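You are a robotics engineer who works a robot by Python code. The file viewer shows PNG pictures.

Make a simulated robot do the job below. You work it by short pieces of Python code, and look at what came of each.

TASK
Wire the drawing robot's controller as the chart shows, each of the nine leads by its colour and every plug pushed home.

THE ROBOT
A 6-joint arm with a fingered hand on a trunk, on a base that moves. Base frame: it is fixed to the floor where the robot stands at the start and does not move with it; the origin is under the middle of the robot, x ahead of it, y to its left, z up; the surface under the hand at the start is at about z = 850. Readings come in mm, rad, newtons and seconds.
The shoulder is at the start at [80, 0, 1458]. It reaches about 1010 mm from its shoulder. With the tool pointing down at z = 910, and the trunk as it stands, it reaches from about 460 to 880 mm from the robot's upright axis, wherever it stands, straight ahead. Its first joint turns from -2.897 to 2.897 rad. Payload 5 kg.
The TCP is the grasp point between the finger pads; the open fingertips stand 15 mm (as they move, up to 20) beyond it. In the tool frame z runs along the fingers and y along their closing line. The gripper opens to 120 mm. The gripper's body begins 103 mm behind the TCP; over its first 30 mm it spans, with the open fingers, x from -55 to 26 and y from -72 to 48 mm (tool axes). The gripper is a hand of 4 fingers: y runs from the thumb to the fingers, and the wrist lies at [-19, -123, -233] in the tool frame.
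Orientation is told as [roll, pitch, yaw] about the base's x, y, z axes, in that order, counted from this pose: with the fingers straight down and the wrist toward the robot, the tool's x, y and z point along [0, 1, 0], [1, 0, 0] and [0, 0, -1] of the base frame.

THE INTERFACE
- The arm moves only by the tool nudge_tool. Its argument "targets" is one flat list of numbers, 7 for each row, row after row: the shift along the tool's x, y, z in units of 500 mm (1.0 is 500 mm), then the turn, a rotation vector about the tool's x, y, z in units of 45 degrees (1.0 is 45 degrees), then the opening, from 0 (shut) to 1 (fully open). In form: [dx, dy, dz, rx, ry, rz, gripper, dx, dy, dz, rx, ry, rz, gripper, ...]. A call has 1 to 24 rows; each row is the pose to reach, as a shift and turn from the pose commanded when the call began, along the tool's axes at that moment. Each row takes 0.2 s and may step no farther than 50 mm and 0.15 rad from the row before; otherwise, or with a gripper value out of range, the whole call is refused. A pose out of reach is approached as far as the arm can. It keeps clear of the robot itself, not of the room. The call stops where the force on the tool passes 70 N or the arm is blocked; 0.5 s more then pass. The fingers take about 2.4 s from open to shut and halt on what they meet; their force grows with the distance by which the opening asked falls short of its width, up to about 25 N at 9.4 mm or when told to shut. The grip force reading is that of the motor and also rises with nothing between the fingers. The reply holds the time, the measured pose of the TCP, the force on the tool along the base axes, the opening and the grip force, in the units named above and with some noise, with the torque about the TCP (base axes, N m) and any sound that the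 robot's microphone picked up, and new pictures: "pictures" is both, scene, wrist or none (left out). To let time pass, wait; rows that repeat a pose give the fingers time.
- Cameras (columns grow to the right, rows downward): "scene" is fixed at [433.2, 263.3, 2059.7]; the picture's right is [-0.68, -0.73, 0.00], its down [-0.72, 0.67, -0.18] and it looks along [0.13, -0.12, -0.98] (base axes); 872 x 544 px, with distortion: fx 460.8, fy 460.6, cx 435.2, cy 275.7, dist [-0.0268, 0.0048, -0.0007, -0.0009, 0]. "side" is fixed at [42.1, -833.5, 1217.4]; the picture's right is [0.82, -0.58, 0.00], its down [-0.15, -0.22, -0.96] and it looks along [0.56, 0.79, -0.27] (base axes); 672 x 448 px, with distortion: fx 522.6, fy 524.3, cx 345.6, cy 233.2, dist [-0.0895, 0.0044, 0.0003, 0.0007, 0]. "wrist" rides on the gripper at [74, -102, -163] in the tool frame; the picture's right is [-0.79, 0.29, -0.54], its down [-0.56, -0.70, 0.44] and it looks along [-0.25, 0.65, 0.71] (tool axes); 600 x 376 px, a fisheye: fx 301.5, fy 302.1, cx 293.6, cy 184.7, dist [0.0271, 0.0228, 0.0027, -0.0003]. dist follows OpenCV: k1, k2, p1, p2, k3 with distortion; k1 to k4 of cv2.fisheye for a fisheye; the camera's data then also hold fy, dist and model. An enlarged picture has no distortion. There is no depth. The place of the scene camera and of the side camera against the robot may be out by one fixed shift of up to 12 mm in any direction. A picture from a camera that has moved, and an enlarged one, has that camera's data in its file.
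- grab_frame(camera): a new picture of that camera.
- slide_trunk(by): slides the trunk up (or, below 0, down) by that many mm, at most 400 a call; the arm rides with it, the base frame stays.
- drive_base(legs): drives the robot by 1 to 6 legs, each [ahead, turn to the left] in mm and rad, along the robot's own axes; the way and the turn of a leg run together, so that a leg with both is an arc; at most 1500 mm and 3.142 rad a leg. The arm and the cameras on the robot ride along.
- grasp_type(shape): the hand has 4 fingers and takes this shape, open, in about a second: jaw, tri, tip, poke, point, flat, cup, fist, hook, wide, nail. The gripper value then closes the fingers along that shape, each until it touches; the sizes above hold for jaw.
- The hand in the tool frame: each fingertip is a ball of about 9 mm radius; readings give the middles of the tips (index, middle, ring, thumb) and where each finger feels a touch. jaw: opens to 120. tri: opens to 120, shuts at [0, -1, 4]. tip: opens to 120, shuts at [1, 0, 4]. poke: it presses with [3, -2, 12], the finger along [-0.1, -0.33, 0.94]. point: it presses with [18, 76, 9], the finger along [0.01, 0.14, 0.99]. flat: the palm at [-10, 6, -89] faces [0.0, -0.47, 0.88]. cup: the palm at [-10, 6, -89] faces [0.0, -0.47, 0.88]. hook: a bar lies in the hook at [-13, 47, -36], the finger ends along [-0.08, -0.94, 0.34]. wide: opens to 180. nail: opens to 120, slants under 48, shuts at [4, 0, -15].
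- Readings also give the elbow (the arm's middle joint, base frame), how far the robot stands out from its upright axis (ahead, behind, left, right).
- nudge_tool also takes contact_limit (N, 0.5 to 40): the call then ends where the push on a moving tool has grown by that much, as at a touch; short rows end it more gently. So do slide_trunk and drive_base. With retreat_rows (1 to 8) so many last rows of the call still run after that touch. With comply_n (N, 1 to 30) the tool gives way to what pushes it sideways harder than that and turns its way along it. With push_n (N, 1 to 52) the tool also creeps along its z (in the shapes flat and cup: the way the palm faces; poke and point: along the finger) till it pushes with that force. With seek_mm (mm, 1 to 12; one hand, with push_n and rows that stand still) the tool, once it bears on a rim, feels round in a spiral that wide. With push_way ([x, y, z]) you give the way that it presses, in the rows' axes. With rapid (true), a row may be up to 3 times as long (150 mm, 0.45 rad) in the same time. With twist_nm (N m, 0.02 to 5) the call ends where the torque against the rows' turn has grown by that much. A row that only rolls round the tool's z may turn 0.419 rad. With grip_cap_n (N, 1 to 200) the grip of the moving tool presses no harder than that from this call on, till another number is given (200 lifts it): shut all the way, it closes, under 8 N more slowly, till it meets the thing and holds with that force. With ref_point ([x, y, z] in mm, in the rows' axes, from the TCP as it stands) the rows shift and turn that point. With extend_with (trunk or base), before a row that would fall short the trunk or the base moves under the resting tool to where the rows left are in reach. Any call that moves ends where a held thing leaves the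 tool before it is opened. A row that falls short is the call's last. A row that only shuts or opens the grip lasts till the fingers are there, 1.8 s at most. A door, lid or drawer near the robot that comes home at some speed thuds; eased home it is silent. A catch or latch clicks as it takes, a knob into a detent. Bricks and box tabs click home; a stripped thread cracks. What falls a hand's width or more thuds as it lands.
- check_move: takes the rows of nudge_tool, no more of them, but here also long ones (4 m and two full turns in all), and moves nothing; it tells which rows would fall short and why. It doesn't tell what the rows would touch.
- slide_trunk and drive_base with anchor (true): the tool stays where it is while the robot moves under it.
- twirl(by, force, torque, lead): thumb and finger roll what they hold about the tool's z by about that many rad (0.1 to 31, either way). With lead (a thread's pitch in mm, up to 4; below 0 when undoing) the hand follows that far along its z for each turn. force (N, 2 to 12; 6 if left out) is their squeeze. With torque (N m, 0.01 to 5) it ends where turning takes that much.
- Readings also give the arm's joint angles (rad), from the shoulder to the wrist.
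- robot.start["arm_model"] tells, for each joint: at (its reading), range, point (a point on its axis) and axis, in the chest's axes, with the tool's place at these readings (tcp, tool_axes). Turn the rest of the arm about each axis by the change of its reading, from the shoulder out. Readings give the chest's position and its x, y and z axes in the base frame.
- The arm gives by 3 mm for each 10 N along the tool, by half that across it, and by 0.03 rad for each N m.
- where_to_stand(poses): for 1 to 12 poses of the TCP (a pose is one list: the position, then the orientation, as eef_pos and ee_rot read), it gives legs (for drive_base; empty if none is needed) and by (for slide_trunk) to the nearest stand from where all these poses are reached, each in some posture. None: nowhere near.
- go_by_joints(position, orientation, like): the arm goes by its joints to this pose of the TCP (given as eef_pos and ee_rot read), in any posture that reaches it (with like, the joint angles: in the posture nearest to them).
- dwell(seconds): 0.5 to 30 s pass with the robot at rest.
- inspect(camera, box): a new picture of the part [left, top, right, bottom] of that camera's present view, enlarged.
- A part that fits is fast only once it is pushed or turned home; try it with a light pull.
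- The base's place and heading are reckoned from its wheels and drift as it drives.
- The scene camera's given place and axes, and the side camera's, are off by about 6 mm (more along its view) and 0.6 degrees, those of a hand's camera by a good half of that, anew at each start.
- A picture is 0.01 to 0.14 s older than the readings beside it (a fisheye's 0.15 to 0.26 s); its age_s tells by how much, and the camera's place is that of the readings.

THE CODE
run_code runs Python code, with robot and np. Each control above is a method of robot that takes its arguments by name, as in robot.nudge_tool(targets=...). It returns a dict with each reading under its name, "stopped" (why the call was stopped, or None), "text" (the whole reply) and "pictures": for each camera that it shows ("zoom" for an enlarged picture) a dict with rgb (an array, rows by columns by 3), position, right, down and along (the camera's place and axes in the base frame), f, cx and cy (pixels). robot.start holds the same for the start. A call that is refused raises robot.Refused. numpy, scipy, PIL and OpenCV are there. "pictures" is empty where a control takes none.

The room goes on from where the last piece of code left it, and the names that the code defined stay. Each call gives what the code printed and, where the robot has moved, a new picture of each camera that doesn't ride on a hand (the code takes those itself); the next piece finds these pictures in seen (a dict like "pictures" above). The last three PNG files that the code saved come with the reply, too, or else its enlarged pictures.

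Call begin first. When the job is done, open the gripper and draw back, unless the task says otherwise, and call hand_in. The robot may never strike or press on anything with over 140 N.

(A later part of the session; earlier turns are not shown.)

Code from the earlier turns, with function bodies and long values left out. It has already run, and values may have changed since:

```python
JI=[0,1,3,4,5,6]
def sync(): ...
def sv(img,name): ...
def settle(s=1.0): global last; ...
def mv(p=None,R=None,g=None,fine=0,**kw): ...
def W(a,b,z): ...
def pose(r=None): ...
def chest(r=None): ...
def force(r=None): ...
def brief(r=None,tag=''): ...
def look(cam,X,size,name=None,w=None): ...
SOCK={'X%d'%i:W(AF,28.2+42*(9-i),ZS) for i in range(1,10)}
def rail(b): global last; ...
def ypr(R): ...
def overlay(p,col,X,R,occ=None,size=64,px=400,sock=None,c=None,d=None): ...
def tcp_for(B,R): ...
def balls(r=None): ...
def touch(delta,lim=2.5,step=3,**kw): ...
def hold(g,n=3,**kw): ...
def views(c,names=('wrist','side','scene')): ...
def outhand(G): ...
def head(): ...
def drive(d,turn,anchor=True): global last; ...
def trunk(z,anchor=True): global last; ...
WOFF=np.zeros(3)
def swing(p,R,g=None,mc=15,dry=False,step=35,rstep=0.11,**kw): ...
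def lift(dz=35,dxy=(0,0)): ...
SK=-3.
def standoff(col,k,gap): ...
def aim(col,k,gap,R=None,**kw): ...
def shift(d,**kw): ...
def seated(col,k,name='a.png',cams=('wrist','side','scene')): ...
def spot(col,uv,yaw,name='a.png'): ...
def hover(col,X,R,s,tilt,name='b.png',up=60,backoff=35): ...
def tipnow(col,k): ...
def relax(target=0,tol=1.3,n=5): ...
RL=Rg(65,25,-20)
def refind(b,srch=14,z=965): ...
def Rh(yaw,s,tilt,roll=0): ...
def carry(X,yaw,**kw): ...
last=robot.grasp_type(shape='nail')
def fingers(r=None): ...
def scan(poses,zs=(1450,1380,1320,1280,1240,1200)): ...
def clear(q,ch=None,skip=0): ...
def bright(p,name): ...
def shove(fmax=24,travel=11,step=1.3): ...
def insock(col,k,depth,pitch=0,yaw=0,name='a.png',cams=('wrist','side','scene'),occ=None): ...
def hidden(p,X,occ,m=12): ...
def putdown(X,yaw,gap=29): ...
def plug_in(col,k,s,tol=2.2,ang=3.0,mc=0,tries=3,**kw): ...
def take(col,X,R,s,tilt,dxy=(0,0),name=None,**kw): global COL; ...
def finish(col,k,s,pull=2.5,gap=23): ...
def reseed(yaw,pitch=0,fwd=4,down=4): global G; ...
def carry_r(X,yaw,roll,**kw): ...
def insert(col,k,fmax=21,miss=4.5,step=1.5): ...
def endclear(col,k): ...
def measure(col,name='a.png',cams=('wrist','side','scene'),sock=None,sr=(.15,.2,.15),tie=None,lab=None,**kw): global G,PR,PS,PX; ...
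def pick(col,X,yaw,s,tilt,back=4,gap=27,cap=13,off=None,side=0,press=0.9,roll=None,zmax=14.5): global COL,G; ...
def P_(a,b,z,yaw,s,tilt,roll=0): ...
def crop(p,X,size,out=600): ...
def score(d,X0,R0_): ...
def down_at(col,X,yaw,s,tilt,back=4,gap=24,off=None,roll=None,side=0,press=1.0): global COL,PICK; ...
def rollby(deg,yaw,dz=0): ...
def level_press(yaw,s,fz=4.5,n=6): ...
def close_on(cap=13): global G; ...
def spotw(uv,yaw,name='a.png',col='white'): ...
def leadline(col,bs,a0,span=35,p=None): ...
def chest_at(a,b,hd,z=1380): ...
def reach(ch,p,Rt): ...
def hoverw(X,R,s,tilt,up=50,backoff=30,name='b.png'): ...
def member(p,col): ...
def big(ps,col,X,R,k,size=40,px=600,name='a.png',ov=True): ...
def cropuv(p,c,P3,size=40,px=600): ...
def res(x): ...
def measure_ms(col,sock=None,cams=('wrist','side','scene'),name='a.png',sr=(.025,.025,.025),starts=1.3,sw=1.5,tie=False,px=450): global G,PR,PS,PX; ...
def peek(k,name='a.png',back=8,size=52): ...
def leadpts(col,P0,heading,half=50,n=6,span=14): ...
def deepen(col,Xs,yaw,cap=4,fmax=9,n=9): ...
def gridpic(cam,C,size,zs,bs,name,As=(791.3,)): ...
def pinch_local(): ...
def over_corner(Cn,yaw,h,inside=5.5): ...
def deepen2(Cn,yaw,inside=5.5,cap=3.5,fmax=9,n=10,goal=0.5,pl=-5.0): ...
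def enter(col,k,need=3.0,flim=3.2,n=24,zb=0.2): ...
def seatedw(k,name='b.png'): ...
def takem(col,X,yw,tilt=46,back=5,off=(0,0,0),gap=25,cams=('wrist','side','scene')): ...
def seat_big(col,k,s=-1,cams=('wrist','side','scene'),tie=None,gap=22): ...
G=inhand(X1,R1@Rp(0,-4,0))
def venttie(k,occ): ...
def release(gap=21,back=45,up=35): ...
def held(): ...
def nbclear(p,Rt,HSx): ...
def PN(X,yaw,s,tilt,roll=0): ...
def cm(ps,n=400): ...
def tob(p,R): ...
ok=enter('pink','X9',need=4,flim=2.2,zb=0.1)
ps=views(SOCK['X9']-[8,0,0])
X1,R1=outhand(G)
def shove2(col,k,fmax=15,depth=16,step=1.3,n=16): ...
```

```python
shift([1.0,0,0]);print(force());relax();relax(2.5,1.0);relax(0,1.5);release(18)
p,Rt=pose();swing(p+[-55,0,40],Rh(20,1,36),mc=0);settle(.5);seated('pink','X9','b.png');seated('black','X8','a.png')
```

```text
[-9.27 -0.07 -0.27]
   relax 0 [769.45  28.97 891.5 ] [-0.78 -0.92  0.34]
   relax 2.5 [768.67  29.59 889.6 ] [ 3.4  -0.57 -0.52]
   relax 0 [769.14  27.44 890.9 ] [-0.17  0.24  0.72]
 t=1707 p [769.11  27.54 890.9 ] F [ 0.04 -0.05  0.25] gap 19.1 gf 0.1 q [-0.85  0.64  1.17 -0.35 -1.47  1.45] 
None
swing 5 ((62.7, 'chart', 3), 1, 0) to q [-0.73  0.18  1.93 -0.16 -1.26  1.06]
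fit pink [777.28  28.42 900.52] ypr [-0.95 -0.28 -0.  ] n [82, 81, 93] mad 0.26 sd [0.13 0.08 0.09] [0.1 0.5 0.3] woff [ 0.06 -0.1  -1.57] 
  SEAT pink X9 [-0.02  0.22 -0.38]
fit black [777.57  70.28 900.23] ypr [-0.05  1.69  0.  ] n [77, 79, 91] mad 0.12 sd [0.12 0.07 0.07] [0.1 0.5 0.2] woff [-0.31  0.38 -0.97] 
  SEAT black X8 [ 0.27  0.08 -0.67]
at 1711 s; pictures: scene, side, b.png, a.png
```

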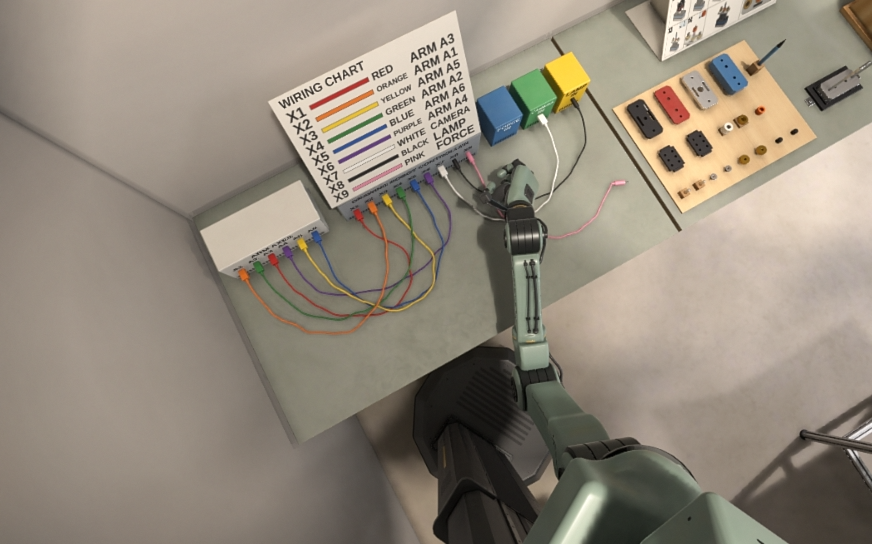

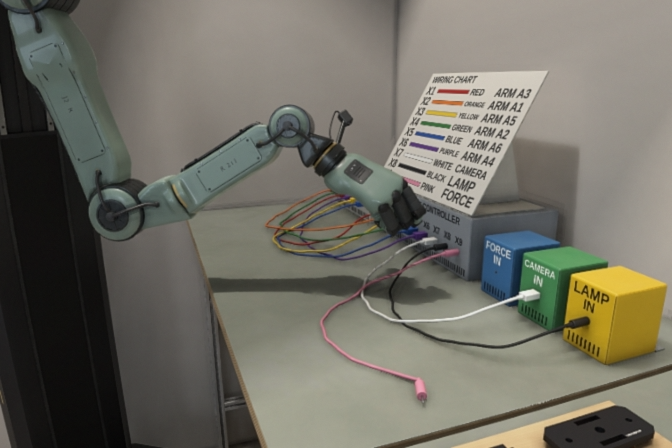

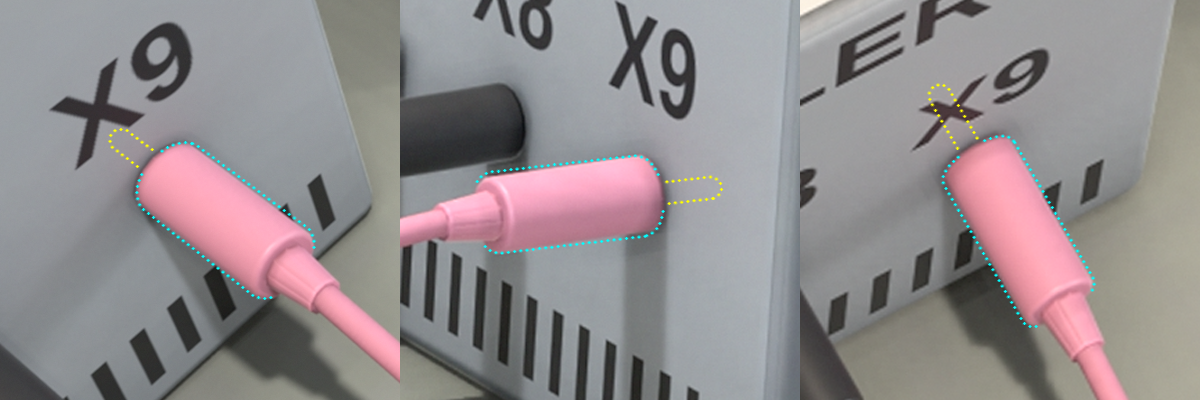

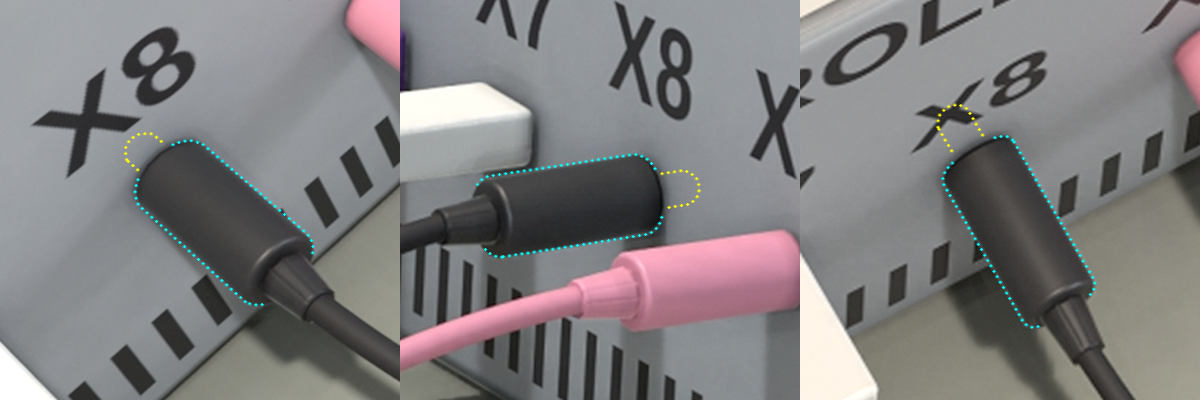

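```python
swing(W(600,170,1020),RL,29/120)
XR,RRp=spot('pink',(618,183),-115,'b.png');yR=ypr(RRp)[0]
cp,cR=chest()
for (a,b,hd) in ((92,0,-90.5),(92,60,-90.5),(92,120,-90.5)):
  for z in (1450,1390):
    ch=chest_at(a,b,hd,z);o=[]
    for ps in (PN(XR,yR,1,12),PN(XR,yR,1,20),PN(SOCK['FORCE']-[14,0,0],0,1,20,-20),PN(SOCK['FORCE']-[14,0,0],0,1,12,-20)):
        q=reach(ch,*ps);o.append('none' if q is None else str(q[JI])+str(clear(q,ch,10)))
    print(a,b,z,*o)
    o=[]
    for ps in (PN(XR,yR,-1,12),PN(XR,yR,-1,20),PN(SOCK['FORCE']-[14,0,0],0,-1,12,0),PN(SOCK['FORCE']-[14,0,0],0,-1,20,0)):
        q=reach(ch,*ps);o.append('none' if q is None else str(q[JI])+str(clear(q,ch,4)))
    print('   mirrored',*o)
```

```text
swing 9 ((106.5, 'chart', 3), 1, 0) to q [-0.76 -0.04  2.29  0.26 -1.21  0.24]
fit pink [ 528.33 -308.25  857.3 ] ypr [-111.73   -0.15    0.  ] n [116] mad 0.17 sd [0.09 0.15 0.05] [0.1 0.6 0.4] woff [0. 0. 0.] 
92 0 1450 none none [-1.86  0.68  0.68 -1.06 -1.43  2.12](-2.2, 'chart', 15) [-1.85  0.85  0.37 -1.02 -1.45  2.14](-23.5, 'chart', 15)
   mirrored [-1.14 -0.02  1.82 -0.14 -1.13 -0.12](23.1, 'table', 9) [-1.22 -0.03  1.8  -0.32 -1.13 -0.06](24.1, 'table', 5) [-1.38  0.95  0.36  0.7  -1.33 -2.02](-25.8, 'small', 8) [-1.37  0.76  0.74  0.72 -1.38 -2.  ](-21.1, 'small', 8)
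92 0 1390 none none [-1.86  0.62  0.96 -1.05 -1.54  1.92](-2.3, 'chart', 15) [-1.85  0.73  0.8  -1.01 -1.61  1.88](-23.5, 'chart', 15)
   mirrored [-1.14  0.01  1.96 -0.13 -1.31 -0.14](23.1, 'table', 9) [-1.22  0.    1.95 -0.3  -1.29 -0.12](24.0, 'table', 5) [-1.38  0.86  0.74  0.67 -1.55 -1.84](-25.8, 'small', 8) [-1.37  0.74  0.96  0.7  -1.52 -1.87](-21.1, 'small', 8)
92 60 1450 none none [-1.76  0.62  0.8  -1.07 -1.37  2.02](-2.2, 'chart', 15) [-1.76  0.74  0.6  -1.03 -1.44  2.  ](-23.5, 'chart', 15)
   mirrored [-1.    0.05  1.74 -0.05 -1.11 -0.26](23.1, 'table', 9) [-1.07  0.04  1.73 -0.22 -1.08 -0.21](24.0, 'table', 5) none [-1.28  0.84  0.58  0.73 -1.37 -2.12](-21.1, 'small', 8)
92 60 1390 none none [-1.76  0.58  1.04 -1.04 -1.48  1.84](-2.3, 'chart', 15) [-1.76  0.67  0.9  -1.01 -1.56  1.79](-23.5, 'chart', 15)
   mirrored [-1.    0.08  1.88 -0.04 -1.28 -0.27](23.1, 'table', 9) [-1.07  0.06  1.88 -0.21 -1.25 -0.25](24.0, 'table', 5) [-1.29  0.94  0.58  0.67 -1.54 -1.96](-25.8, 'small', 8) [-1.28  0.79  0.85  0.72 -1.54 -1.98](-21.1, 'small', 8)
92 120 1450 none none [-1.66  0.58  0.85 -1.06 -1.3   1.95](-2.3, 'chart', 15) [-1.67  0.7   0.68 -1.04 -1.38  1.91](-23.5, 'chart', 15)
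   mirrored [-0.88  0.14  1.63  0.03 -1.09 -0.39](23.1, 'table', 9) [-0.95  0.11  1.64 -0.14 -1.04 -0.34](24.0, 'table', 5) none none
92 120 1390 none none [-1.66  0.55  1.09 -1.02 -1.4   1.77](-2.3, 'chart', 15) [-1.67  0.64  0.95 -1.01 -1.49  1.72](-23.5, 'chart', 15)
   mirrored [-0.88  0.16  1.77  0.03 -1.26 -0.39](23.1, 'table', 9) [-0.95  0.14  1.79 -0.12 -1.21 -0.37](24.0, 'table', 5) none [-1.19  0.89  0.66  0.72 -1.53 -2.1 ](-21.1, 'small', 8)
at 1713 s; pictures: scene, side, b.png
```

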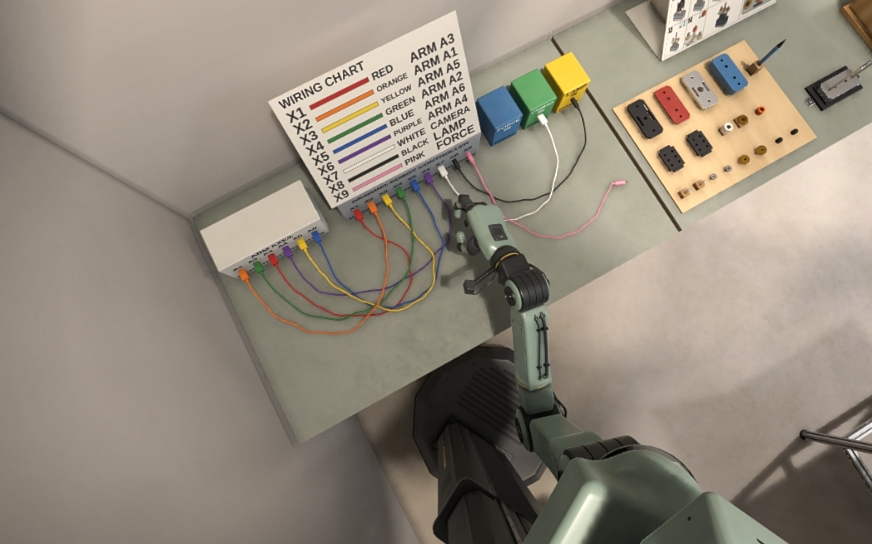

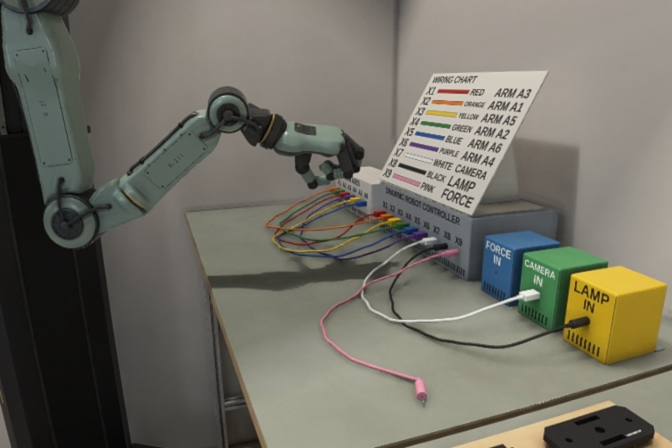

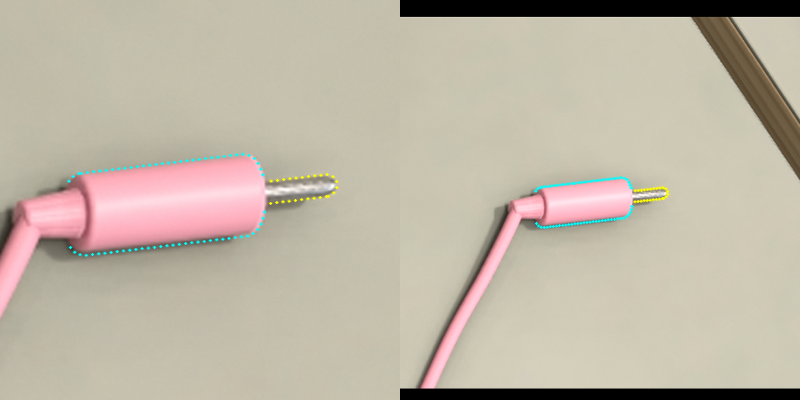

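```python
swing(W(540,260,1040),RL,29/120);drive(92,0,anchor=False);drive(0,-90.5-head());print(last['stands out'])
swing(W(600,200,1030),RL,29/120);rail(20);refind(0)
for X_,y in ((XR,-90),(XR,-75),(XR,-60),(XR,-45),(W(500,-250,857),-45),(W(500,-250,857),-30),(W(470,-200,857),-30)):
    o=[]
    for s,t in ((1,27),(-1,12)):
        q=reach(chest(),*PN(X_,y,s,t));o.append('none' if q is None else str(q[JI])+str(clear(q,None,10)))
    print(X_,y,*o)
for t in (24,27,30):
    for r in (-20,-12,0):
        q=reach(chest(),*PN(SOCK['FORCE']-[12,0,0],0,1,t,r));print(t,r,q[JI],clear(q,None,10))
```

```text
swing 4 ((168.9, 'table', 17), 1, 0) to q [-1.05 -0.19  2.51 -0.01 -1.25  0.47]
base [  93.79  225.41 1392.3 ] head -62.2 tcp [ 587.48  173.62 1040.5 ] 
base [  93.73  227.98 1391.7 ] head -90.8 tcp [ 586.37  171.57 1040.2 ] 
[296.0, 296.0, 543.0, 338.0]
swing 1 ((160.8, 'table', 17), 1, 0) to q [-1.67 -0.07  2.36 -0.12 -1.22  0.57]
rail [  89.67   17.84 1391.4 ] head -90.7 
swing 3 ((106.6, 'table', 2), 1, 0) to q [-1.69 -0.09  2.17 -0.16 -1.01  0.63]
reloc [2.51 4.58 0.15] deg 0.53 rms 0.03
reloc [ 0.09 -0.01  0.08] deg 0.04 rms 0.03
base [  93.4   15.1 1389.8] head -90.2
[ 528.33 -308.25  857.3 ] -90 none [-0.97  0.03  1.93  0.21 -1.32 -0.66](64.3, 'table', 10)
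[ 528.33 -308.25  857.3 ] -75 none [-0.9   0.07  1.88  0.4  -1.41 -0.96](64.3, 'table', 10)
[ 528.33 -308.25  857.3 ] -60 [-1.42  0.27  1.52 -0.8  -1.97  2.36](44.0, 'table', 10) [-0.85  0.13  1.81  0.55 -1.53 -1.23](64.3, 'table', 10)
[ 528.33 -308.25  857.3 ] -45 [-1.41  0.16  1.68 -0.81 -1.82  2.14](44.0, 'table', 10) [-0.82  0.21  1.71  0.64 -1.67 -1.46](64.3, 'table', 10)
[ 500. -250.  857.] -45 [-1.55  0.07  1.78 -0.82 -1.92  2.22](43.7, 'table', 10) [-0.88  0.06  1.9   0.63 -1.66 -1.4 ](64.0, 'table', 10)
[ 500. -250.  857.] -30 [-1.53 -0.03  1.9  -0.79 -1.74  2.02](43.7, 'table', 10) [-0.86  0.14  1.8   0.69 -1.81 -1.61](64.0, 'table', 10)
[ 470. -200.  857.] -30 [-1.67 -0.1   1.97 -0.81 -1.84  2.11](43.7, 'table', 10) [-0.91  0.01  1.96  0.69 -1.8  -1.56](64.0, 'table', 10)
24 -20 [-1.83  0.57  1.04 -1.06 -1.48  1.93] (6.1, 'chart', 15)
24 -12 [-1.8   0.55  1.14 -0.92 -1.49  1.88] (16.2, 'chart', 15)
24 0 [-1.74  0.53  1.26 -0.7  -1.51  1.82] (28.5, 'chart', 15)
27 -20 [-1.83  0.54  1.08 -1.08 -1.45  1.96] (13.6, 'chart', 15)
27 -12 [-1.8   0.52  1.18 -0.94 -1.45  1.91] (23.6, 'chart', 15)
27 0 [-1.74  0.5   1.29 -0.72 -1.47  1.85] (36.0, 'chart', 15)
30 -20 [-1.83  0.51  1.11 -1.1  -1.41  1.99] (20.8, 'chart', 15)
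30 -12 [-1.8   0.49  1.2  -0.95 -1.42  1.94] (30.8, 'chart', 15)
30 0 [-1.74  0.48  1.31 -0.73 -1.43  1.88] (41.8, 'small', 10)
at 1726 s; pictures: scene, side, 2988_zoom.png, 2989_zoom.png, 2990_zoom.png
```

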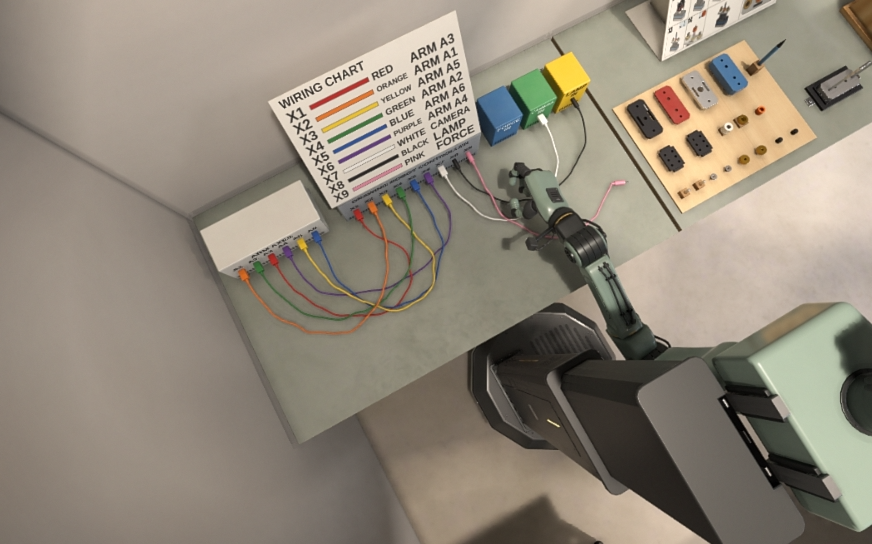

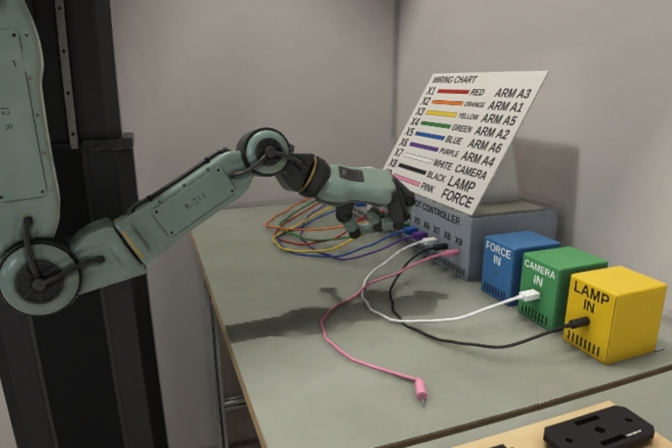

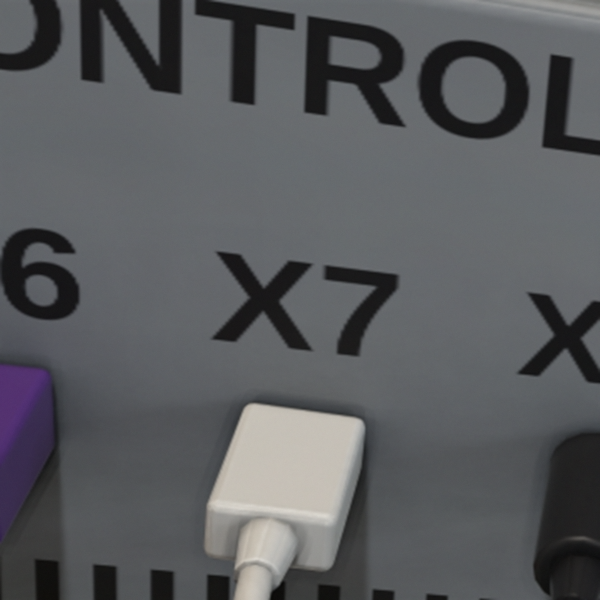

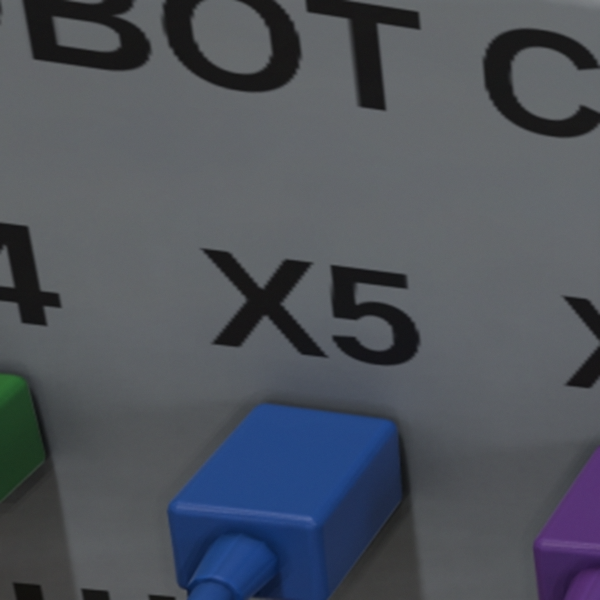

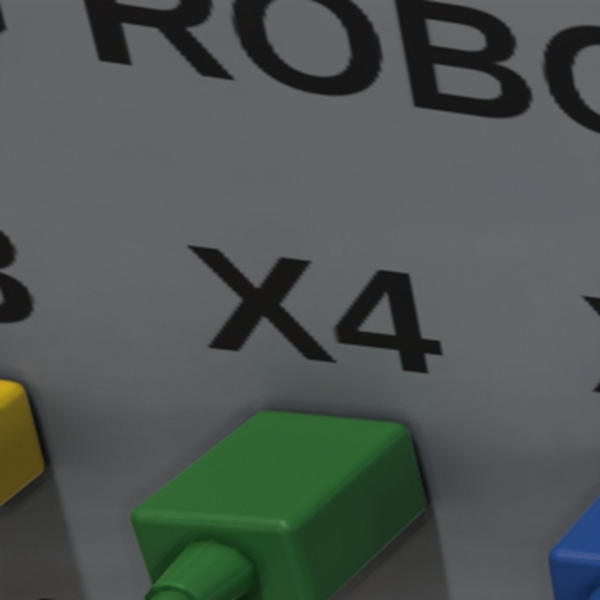

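```python
XR,RRp=hover('pink',XR,RRp,-1,6,up=55,backoff=10);yR=ypr(RRp)[0];print(WOFF,*balls())
down_at('pink',XR,yR,-1,6,back=3,gap=24,press=0,off=WOFF*[1,1,0],roll=0)
if force()[2]<1.5: touch([0,0,-6],2.5,step=2)
level_press(yR,-1,fz=4.2);print(*balls(),force(),last.get('touch'))
ps=views(XR);sv(np.hstack([overlay(p,'pink',XR,RRp,size=70,px=450) for p in ps]),'a.png')
```

```text
swing 10 ((49.8, 'table', 1), 1, 0) to q [-1.06  0.07  2.06 -0.04 -1.47 -0.12]
 t=1729 p [ 533.55 -305.37  893.9 ] F [-0.03  0.26 -0.06] gap 28.8 gf 0.0 q [-1.06  0.07  2.04 -0.03 -1.45 -0.12] 
fit pink [ 528.18 -308.81  857.03] ypr [-113.7     4.      0.07] n [59, 74, 59] mad 0.16 sd [0.14 0.24 0.23] [0.1 0.8 0.4] woff [ 1.66 -2.6  -4.51] 
[ 1.66 -2.6  -4.51] [ 557.43 -309.36  907.57] [ 512.86 -291.13  910.7 ]
down [ 550.65 -318.79  860.09] [ 512.05 -299.84  861.19] want [ 531.05 -308.66] [-0.39 -0.83  2.4 ] [[9.0, 16.3, -7.0], None, None, None]
  roll 1.5 [ 552.72 -317.65  858.88] [ 513.8  -299.17  860.75] [0.31 0.17 4.98] [[8.8, 15.3, -5.0], None, None, None]
  roll 1.5 [ 553.45 -317.82  861.33] [ 513.83 -299.23  861.22] [-1.36  0.27  3.68] [[9.1, 15.7, -5.1], None, None, [4.2, -23.9, -7.6]]
[ 553.45 -317.82  861.33] [ 513.83 -299.23  861.22] [-1.36  0.27  3.68] [[9.1, 15.7, -5.1], None, None, [4.2, -23.9, -7.6]]
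at 1737 s; pictures: scene, side, b.png, a.png
```

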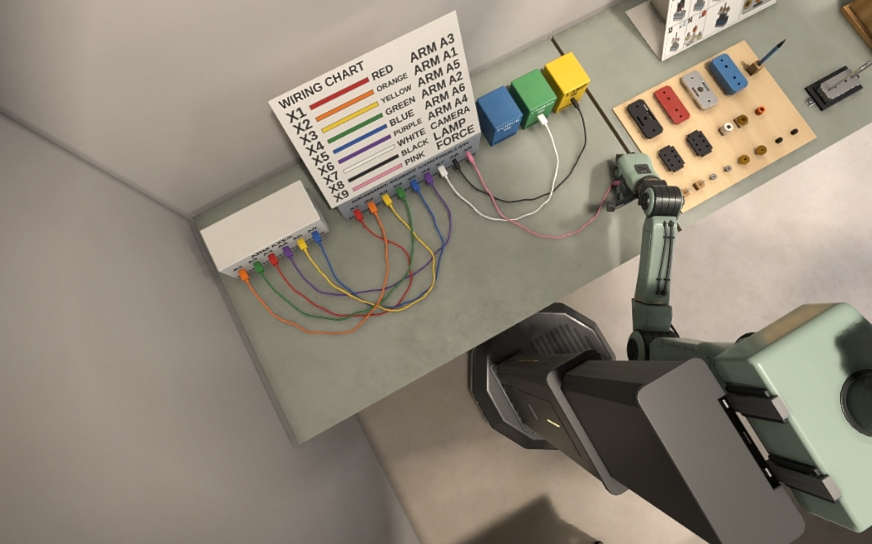

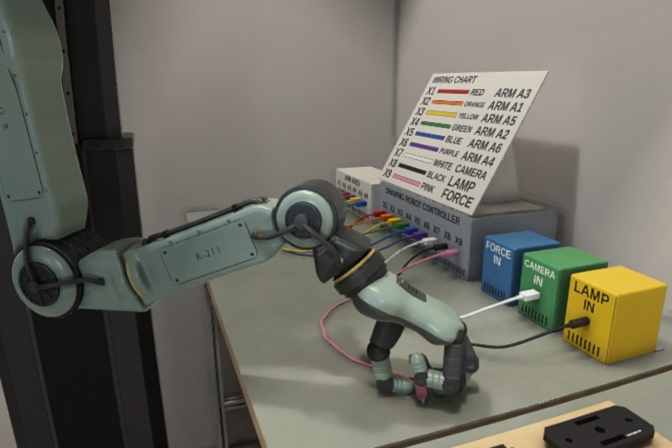

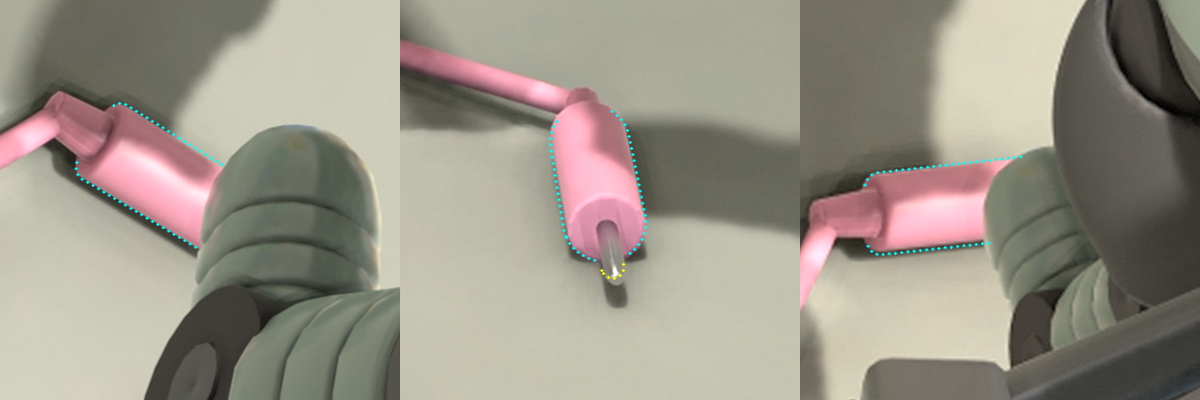

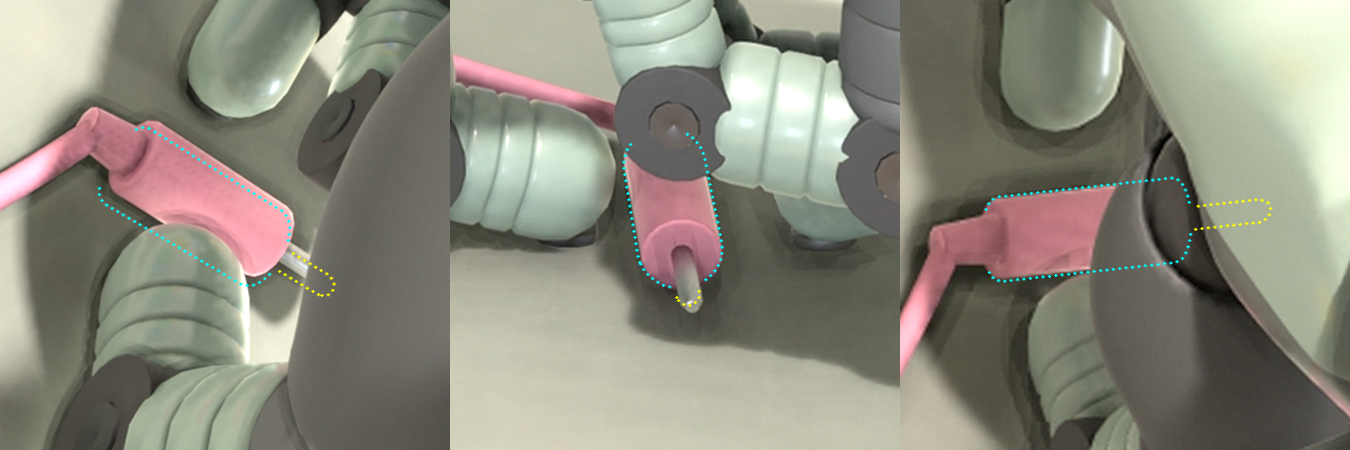

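```python
shift([0,0,3]);p,Rt=pose();mv(p+np.array([-0.92,0.38,0])*3.0,Rt,mc=-20,fine=1);touch([0,0,-6],2.5,step=1.5);level_press(yR,-1,fz=4.2)
close_on(10);lift(14);print(last.get('touch'));reseed(-112,0,fwd=3,down=4)
carry(W(528,-296,873),-85,mc=-5);print(last.get('touch'));carry(W(528,-280,873),-58,mc=-5);print(last.get('touch'));carry(W(530,-268,873),-36,mc=-5);print(last.get('touch'))
ps=views(outhand(G)[0]);sv(np.hstack([overlay(p,'pink',*outhand(G),size=90,px=450) for p in ps]),'a.png')
```

```text
>> stopped in row 3: the force on the tool changed by as much as was asked; the commanded pose now lies on the row's line, as far along as the tool got
  roll 0 [ 550.49 -318.61  861.35] [ 510.7  -299.03  861.21] [ 0.04 -0.06  1.24] [[8.4, 15.9, -4.9], None, None, None]
  roll 1.5 [ 550.38 -318.5   862.03] [ 512.01 -299.97  860.53] [-0.62  0.47  4.63] [None, None, None, [4.5, -23.5, -7.3]]
  roll -1.5 [ 550.77 -318.87  861.61] [ 511.14 -299.64  861.3 ] [-0.06 -0.36  5.92] [None, None, None, [4.8, -22.3, -7.3]]
  roll -1.5 [ 551.61 -317.11  859.77] [ 511.96 -299.1   859.47] [ 0.76 -1.03  5.06] [[9.6, 16.9, -5.7], None, None, [7.2, -19.3, -7.0]]
shut [ 541.64 -312.84  859.11] [ 518.13 -302.05  860.53] gap 7.0 10.4 [ 0.7  -0.75  4.8 ] [[5.6, 4.3, -10.1], None, None, [5.4, -8.6, -13.8]]
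 t=1748 p [ 529.12 -315.3   859.1 ] F [-0.12  0.24 -0.43] gap 6.5 gf 10.5 q [-1.04  0.02  1.97 -0.04 -1.31 -0.1 ] 
[[3.7, 4.1, -13.6], None, None, [3.7, -8.0, -14.3]]
 t=1750 p [ 530.89 -298.74  860.6 ] F [-0.26 -0.18  0.9 ] gap 6.5 gf 10.1 q [-0.94  0.05  1.94  0.31 -1.39 -0.63] 
[[3.9, 3.8, -13.0], None, None, [4.5, -7.8, -14.5]]
 t=1752 p [ 533.98 -280.57  862.5 ] F [ 0.63 -0.03 -0.7 ] gap 6.0 gf 10.5 q [-0.88  0.14  1.83  0.58 -1.59 -1.08] 
[[4.2, 4.3, -11.6], None, None, [3.9, -8.2, -14.2]]
 t=1754 p [ 532.26 -268.29  863.1 ] F [-0.48  0.6   0.  ] gap 5.2 gf 9.8 q [-0.87  0.23  1.72  0.69 -1.77 -1.39] 
[[2.5, 2.8, -12.2], None, None, [3.8, -8.1, -14.7]]
at 1754 s; pictures: scene, side, a.png
```

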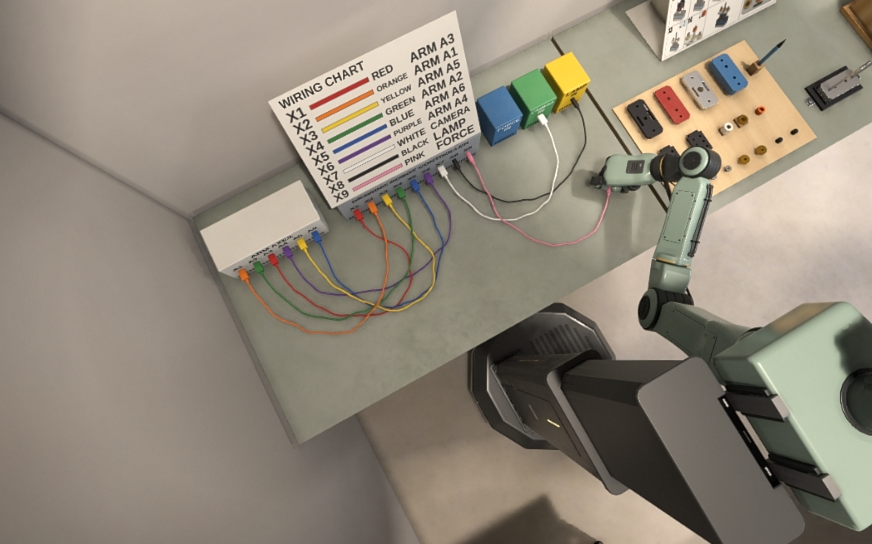

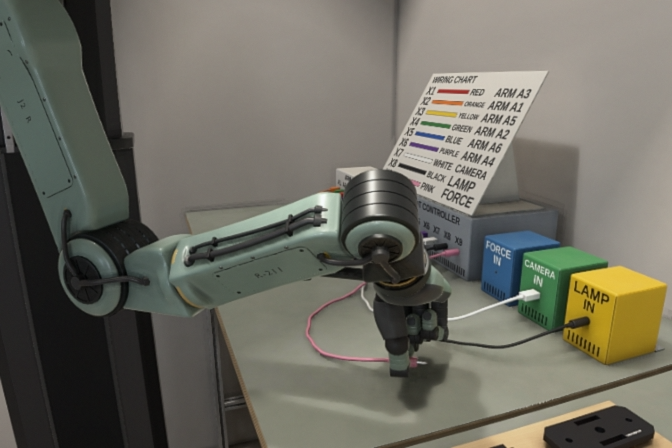

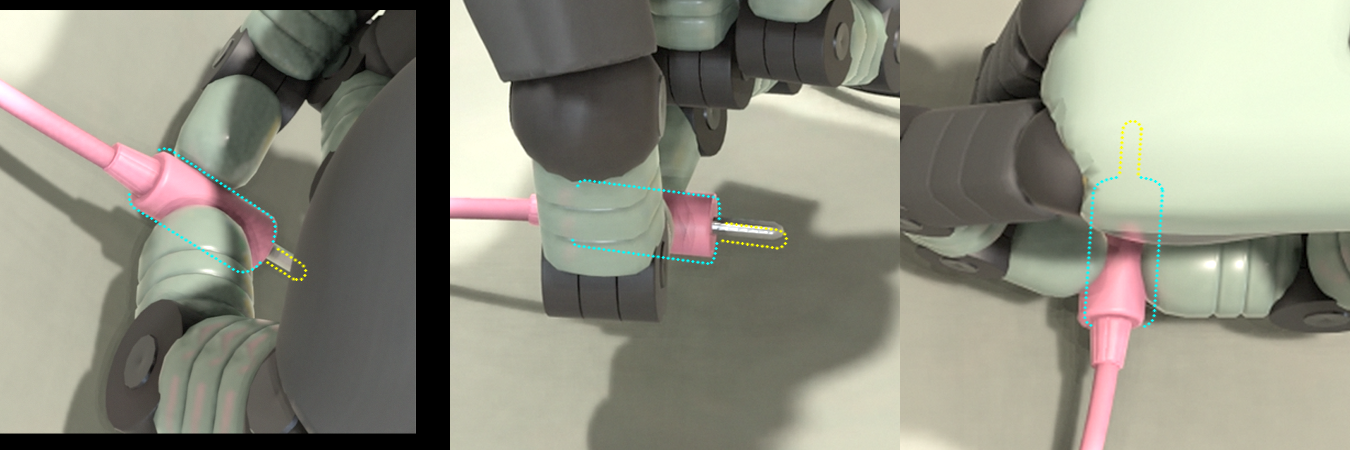

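```python
touch([0,0,-20],2,step=2);brief();hold(24/120,1);hold(24/120,1);p,Rt=pose();mv(p+[0,0,15],Rt,step=6,mc=-20);mv(p+[0,0,90],Rt,step=20,mc=-20)
Rt=Rh(-36+SK,1,26);swing(tcp_for(W(490,-225,960),Rt),Rt,29/120);settle(.5)
XR,RRp=spot('pink',(609,182),-36,'b.png')
```

```text
>> stopped in row 10: the force on the tool changed by as much as was asked; the commanded pose now lies on the row's line, as far along as the tool got
 t=1756 p [ 532.41 -269.59  844.9 ] F [0.26 0.18 0.6 ] gap 4.8 gf 10.0 q [-0.87  0.23  1.67  0.68 -1.74 -1.43] STOP: stopped in row 10: the force on the tool changed by as much as was asked; the commanded pose now lies on the row's line, as far along as the tool got
Traceback (most recent call last):
  File "code243", line 2, in <module>
    Rt=Rh(-36+SK,1,26);swing(tcp_for(W(490,-225,960),Rt),Rt,29/120);settle(.5)
                       ~~~~~^^^^^^^^^^^^^^^^^^^^^^^^^^^^^^^^^^^^^^^
  File "code35", line 8, in swing
    sync();p0,R0_=CMD[0].copy(),CMD[1].copy();q0=np.array(last['joint angles']);q1=goal_q(p,R);cp,cR=chest()
                                                                                   ~~~~~~^^^^^
  File "code35", line 5, in goal_q
    if not S: raise RuntimeError('no ik')
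              ^^^^^^^^^^^^^^^^^^^^^^^^^^^
RuntimeError: no ik
at 1761 s; pictures: scene, side
```

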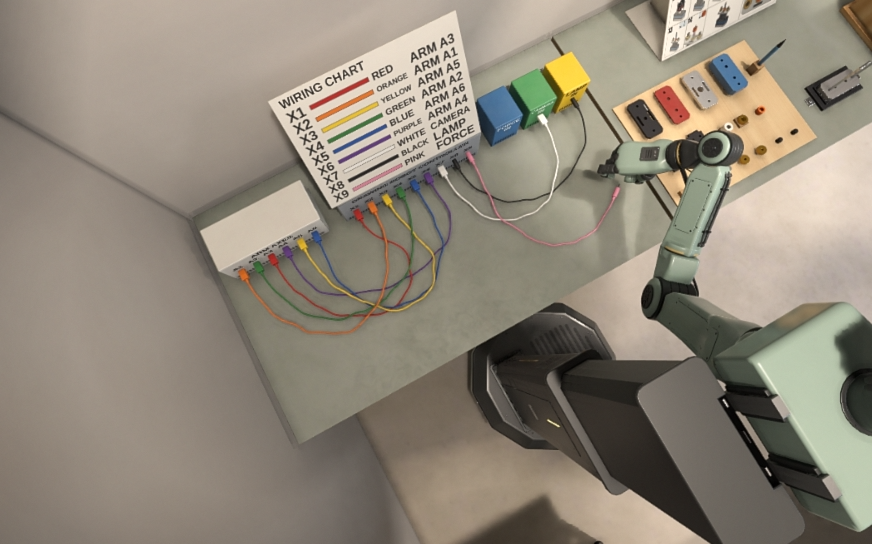

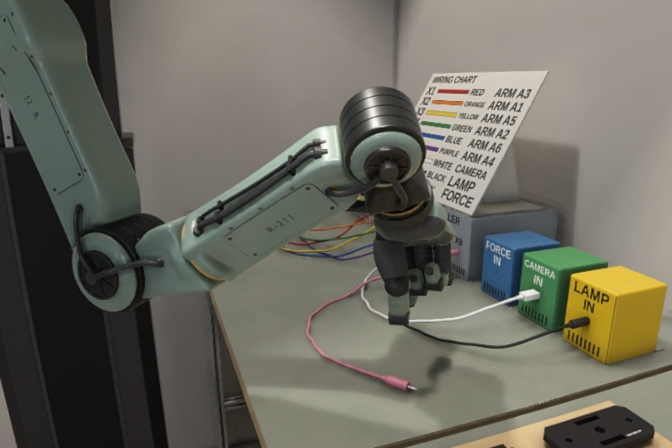

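```python
XR,RRp=spot('pink',(616,192),-52,'b.png');yR=ypr(RRp)[0]
scan([PN(XR,yR,1,27),PN(XR+[-8,8,45],yR,1,27),PN(W(560,-230,920),-25,1,27),PN(SOCK['FORCE']-[12,0,0],0,1,27,-15)],zs=(1500,1470,1440,1410))
```

```text
fit pink [ 510.26 -286.25  857.3 ] ypr [-52.28   0.     0.  ] n [1] mad 0.00 sd [6.88 7.35 0.05] [ 0.1  0.6 14.8] woff [0. 0. 0.] 
1500 [-1.46  0.16  1.35 -0.75 -1.71  2.5 ](2.9, 'table', 8) [-1.48  0.13  1.52 -0.77 -1.82  2.42](47.9, 'table', 8) [-1.57  0.06  1.65 -0.77 -1.6   2.09](65.6, 'table', 8) [-1.81  0.62  0.64 -1.07 -1.24  2.28](12.8, 'small', 5)
1470 [-1.46  0.15  1.45 -0.77 -1.77  2.44](2.9, 'table', 8) [-1.48  0.13  1.61 -0.79 -1.88  2.35](47.9, 'table', 8) [-1.57  0.07  1.73 -0.78 -1.66  2.03](65.6, 'table', 8) [-1.81  0.57  0.83 -1.03 -1.31  2.16](12.8, 'small', 5)
1440 [-1.46  0.15  1.54 -0.78 -1.84  2.38](2.9, 'table', 8) [-1.48  0.14  1.69 -0.81 -1.94  2.29](47.9, 'table', 8) [-1.57  0.08  1.81 -0.78 -1.72  1.97](65.6, 'table', 8) [-1.81  0.54  0.97 -1.01 -1.37  2.06](12.8, 'small', 5)
1410 [-1.46  0.15  1.62 -0.8  -1.9   2.31](2.9, 'table', 8) [-1.48  0.15  1.76 -0.84 -2.    2.22](47.9, 'table', 8) [-1.57  0.1   1.88 -0.8  -1.78  1.91](65.6, 'table', 8) [-1.81  0.53  1.08 -1.   -1.42  1.98](12.8, 'small', 5)
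at 1765 s; pictures: b.png
```

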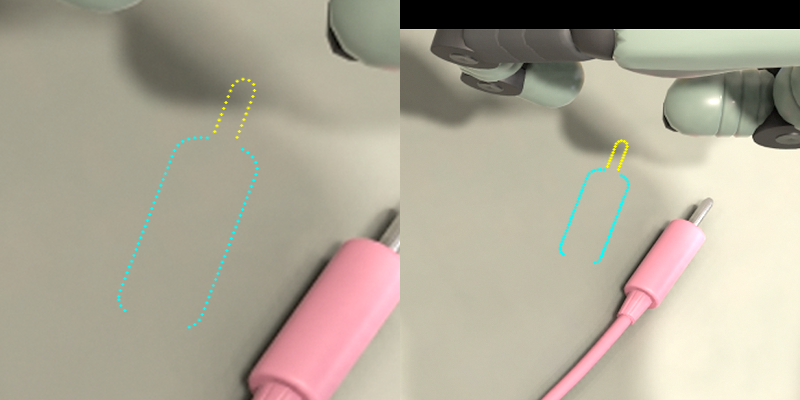

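```python
c=W(490,-305,857);ims=[]
for i in range(3):
    p=look('scene',c,200);ims.append(overlay(p,'pink',None,RRp,None,size=200,px=450,c=c));settle(1.0)
sv(np.hstack(ims),'a.png')
```

```text
at 1768 s; pictures: scene, side, a.png
```

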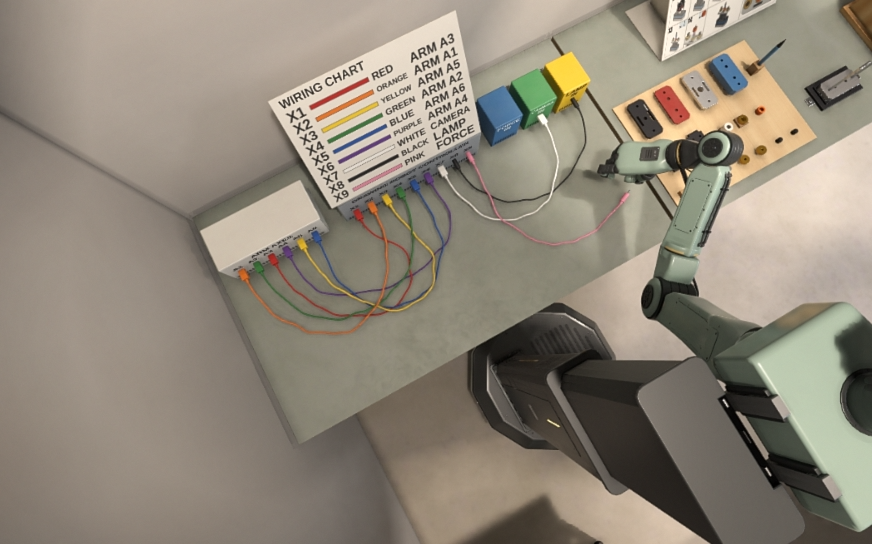

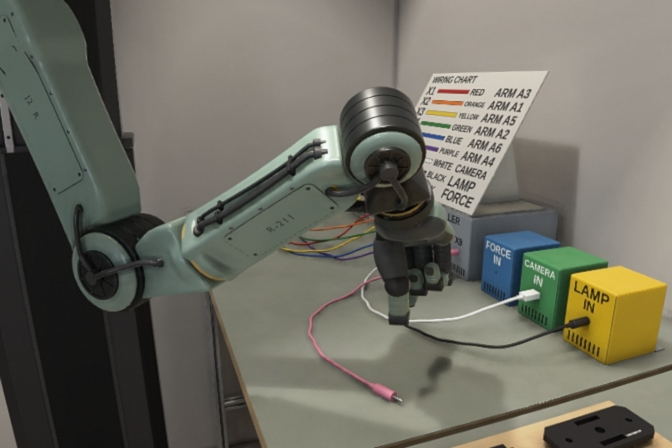

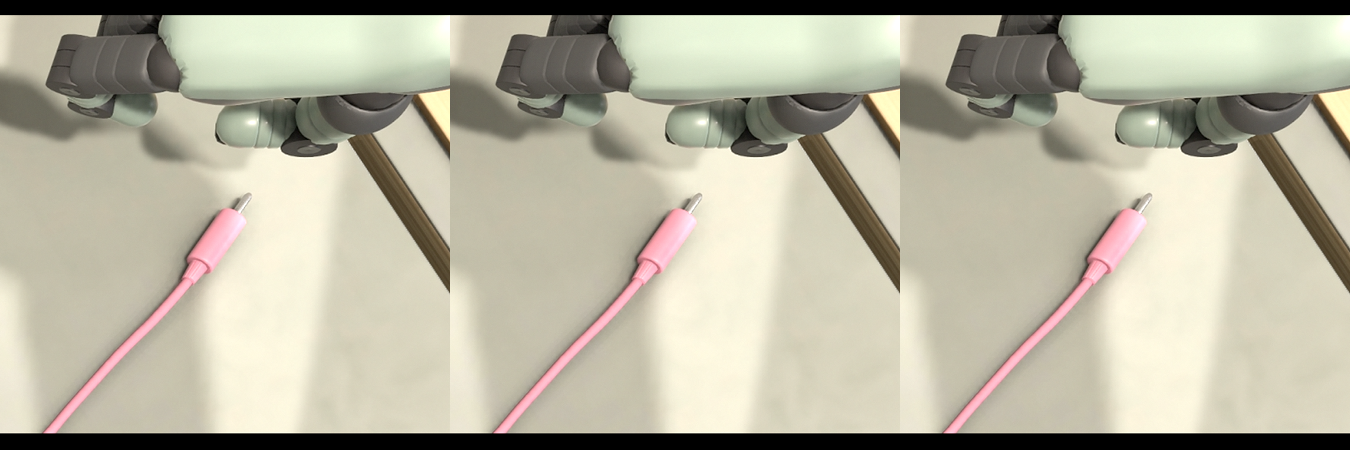

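```python
XR,RRp=spot('pink',(625,199),-64,'b.png');yR=ypr(RRp)[0]
scan([PN(XR,yR,1,27),PN(XR+[-4,8,40],yR,1,27),PN(XR,yR,1,22),PN(XR+[-4,8,40],yR,1,22)],zs=(1540,1510,1480,1450))
```

```text
fit pink [ 485.56 -297.14  857.3 ] ypr [-65.98  -0.17  -0.  ] n [112] mad 0.16 sd [0.1  0.16 0.05] [0.1 0.5 0.3] woff [0. 0. 0.] 
1540 [-1.42  0.24  1.12 -0.69 -1.73  2.75](2.9, 'table', 8) [-1.44  0.2   1.3  -0.71 -1.84  2.67](42.9, 'table', 8) [-1.39  0.26  1.12 -0.64 -1.75  2.67](6.7, 'table', 8) [-1.41  0.22  1.3  -0.66 -1.87  2.6 ](46.7, 'table', 8)
1510 [-1.42  0.22  1.24 -0.7  -1.8   2.69](2.9, 'table', 8) [-1.44  0.19  1.4  -0.72 -1.91  2.61](42.9, 'table', 8) [-1.39  0.24  1.24 -0.65 -1.83  2.61](6.7, 'table', 8) [-1.41  0.21  1.4  -0.67 -1.95  2.54](46.7, 'table', 8)
1480 [-1.42  0.2   1.35 -0.72 -1.87  2.62](2.9, 'table', 8) [-1.44  0.18  1.5  -0.75 -1.98  2.55](42.9, 'table', 8) [-1.39  0.22  1.35 -0.67 -1.91  2.55](6.7, 'table', 8) none
1450 [-1.42  0.2   1.45 -0.74 -1.94  2.56](2.9, 'table', 8) none [-1.39  0.22  1.45 -0.69 -1.98  2.49](6.7, 'table', 8) none
at 1768 s; pictures: b.png
```

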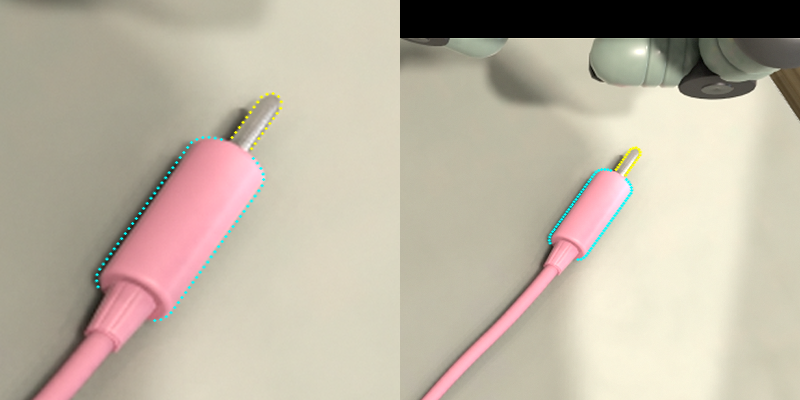

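```python
swing(W(560,-200,1010),RL,29/120);trunk(1522)
Rt=Rh(-40+SK,1,26);swing(tcp_for(W(520,-250,960),Rt),Rt,29/120)
XR,RRp=hover('pink',XR,RRp,1,26,up=50,backoff=18);print(WOFF,*balls())
```

```text
swing 15 ((93.0, 'table', 0), 1, 0) to q [-1.   -0.08  2.31  0.49 -1.25  0.03]
trunk 1520.0 tcp [ 563.05 -200.06 1008.8 ] 
swing 26 ((97.6, 'table', 1), 1, 0) to q [-1.54  0.11  1.64 -0.79 -1.83  2.25]
swing 5 ((44.9, 'table', 1), 1, 0) to q [-1.44  0.21  1.37 -0.7  -1.94  2.65]
 t=1782 p [ 478.94 -284.83  891.1 ] F [ 0.03 -0.12 -0.14] gap 28.2 gf 0.0 q [-1.44  0.21  1.36 -0.69 -1.94  2.66] 
fit pink [ 485.69 -296.66  856.57] ypr [-66.45  -1.12  -0.01] n [96, 108, 0] mad 0.11 sd [0.5  0.98 0.72] [0.1 0.3 0.2] woff [-1.47 -2.76 -5.08] 
[-1.47 -2.76 -5.08] [ 456.44 -290.4   906.61] [ 499.5  -271.98  907.52]
at 1782 s; pictures: scene, side, b.png
```

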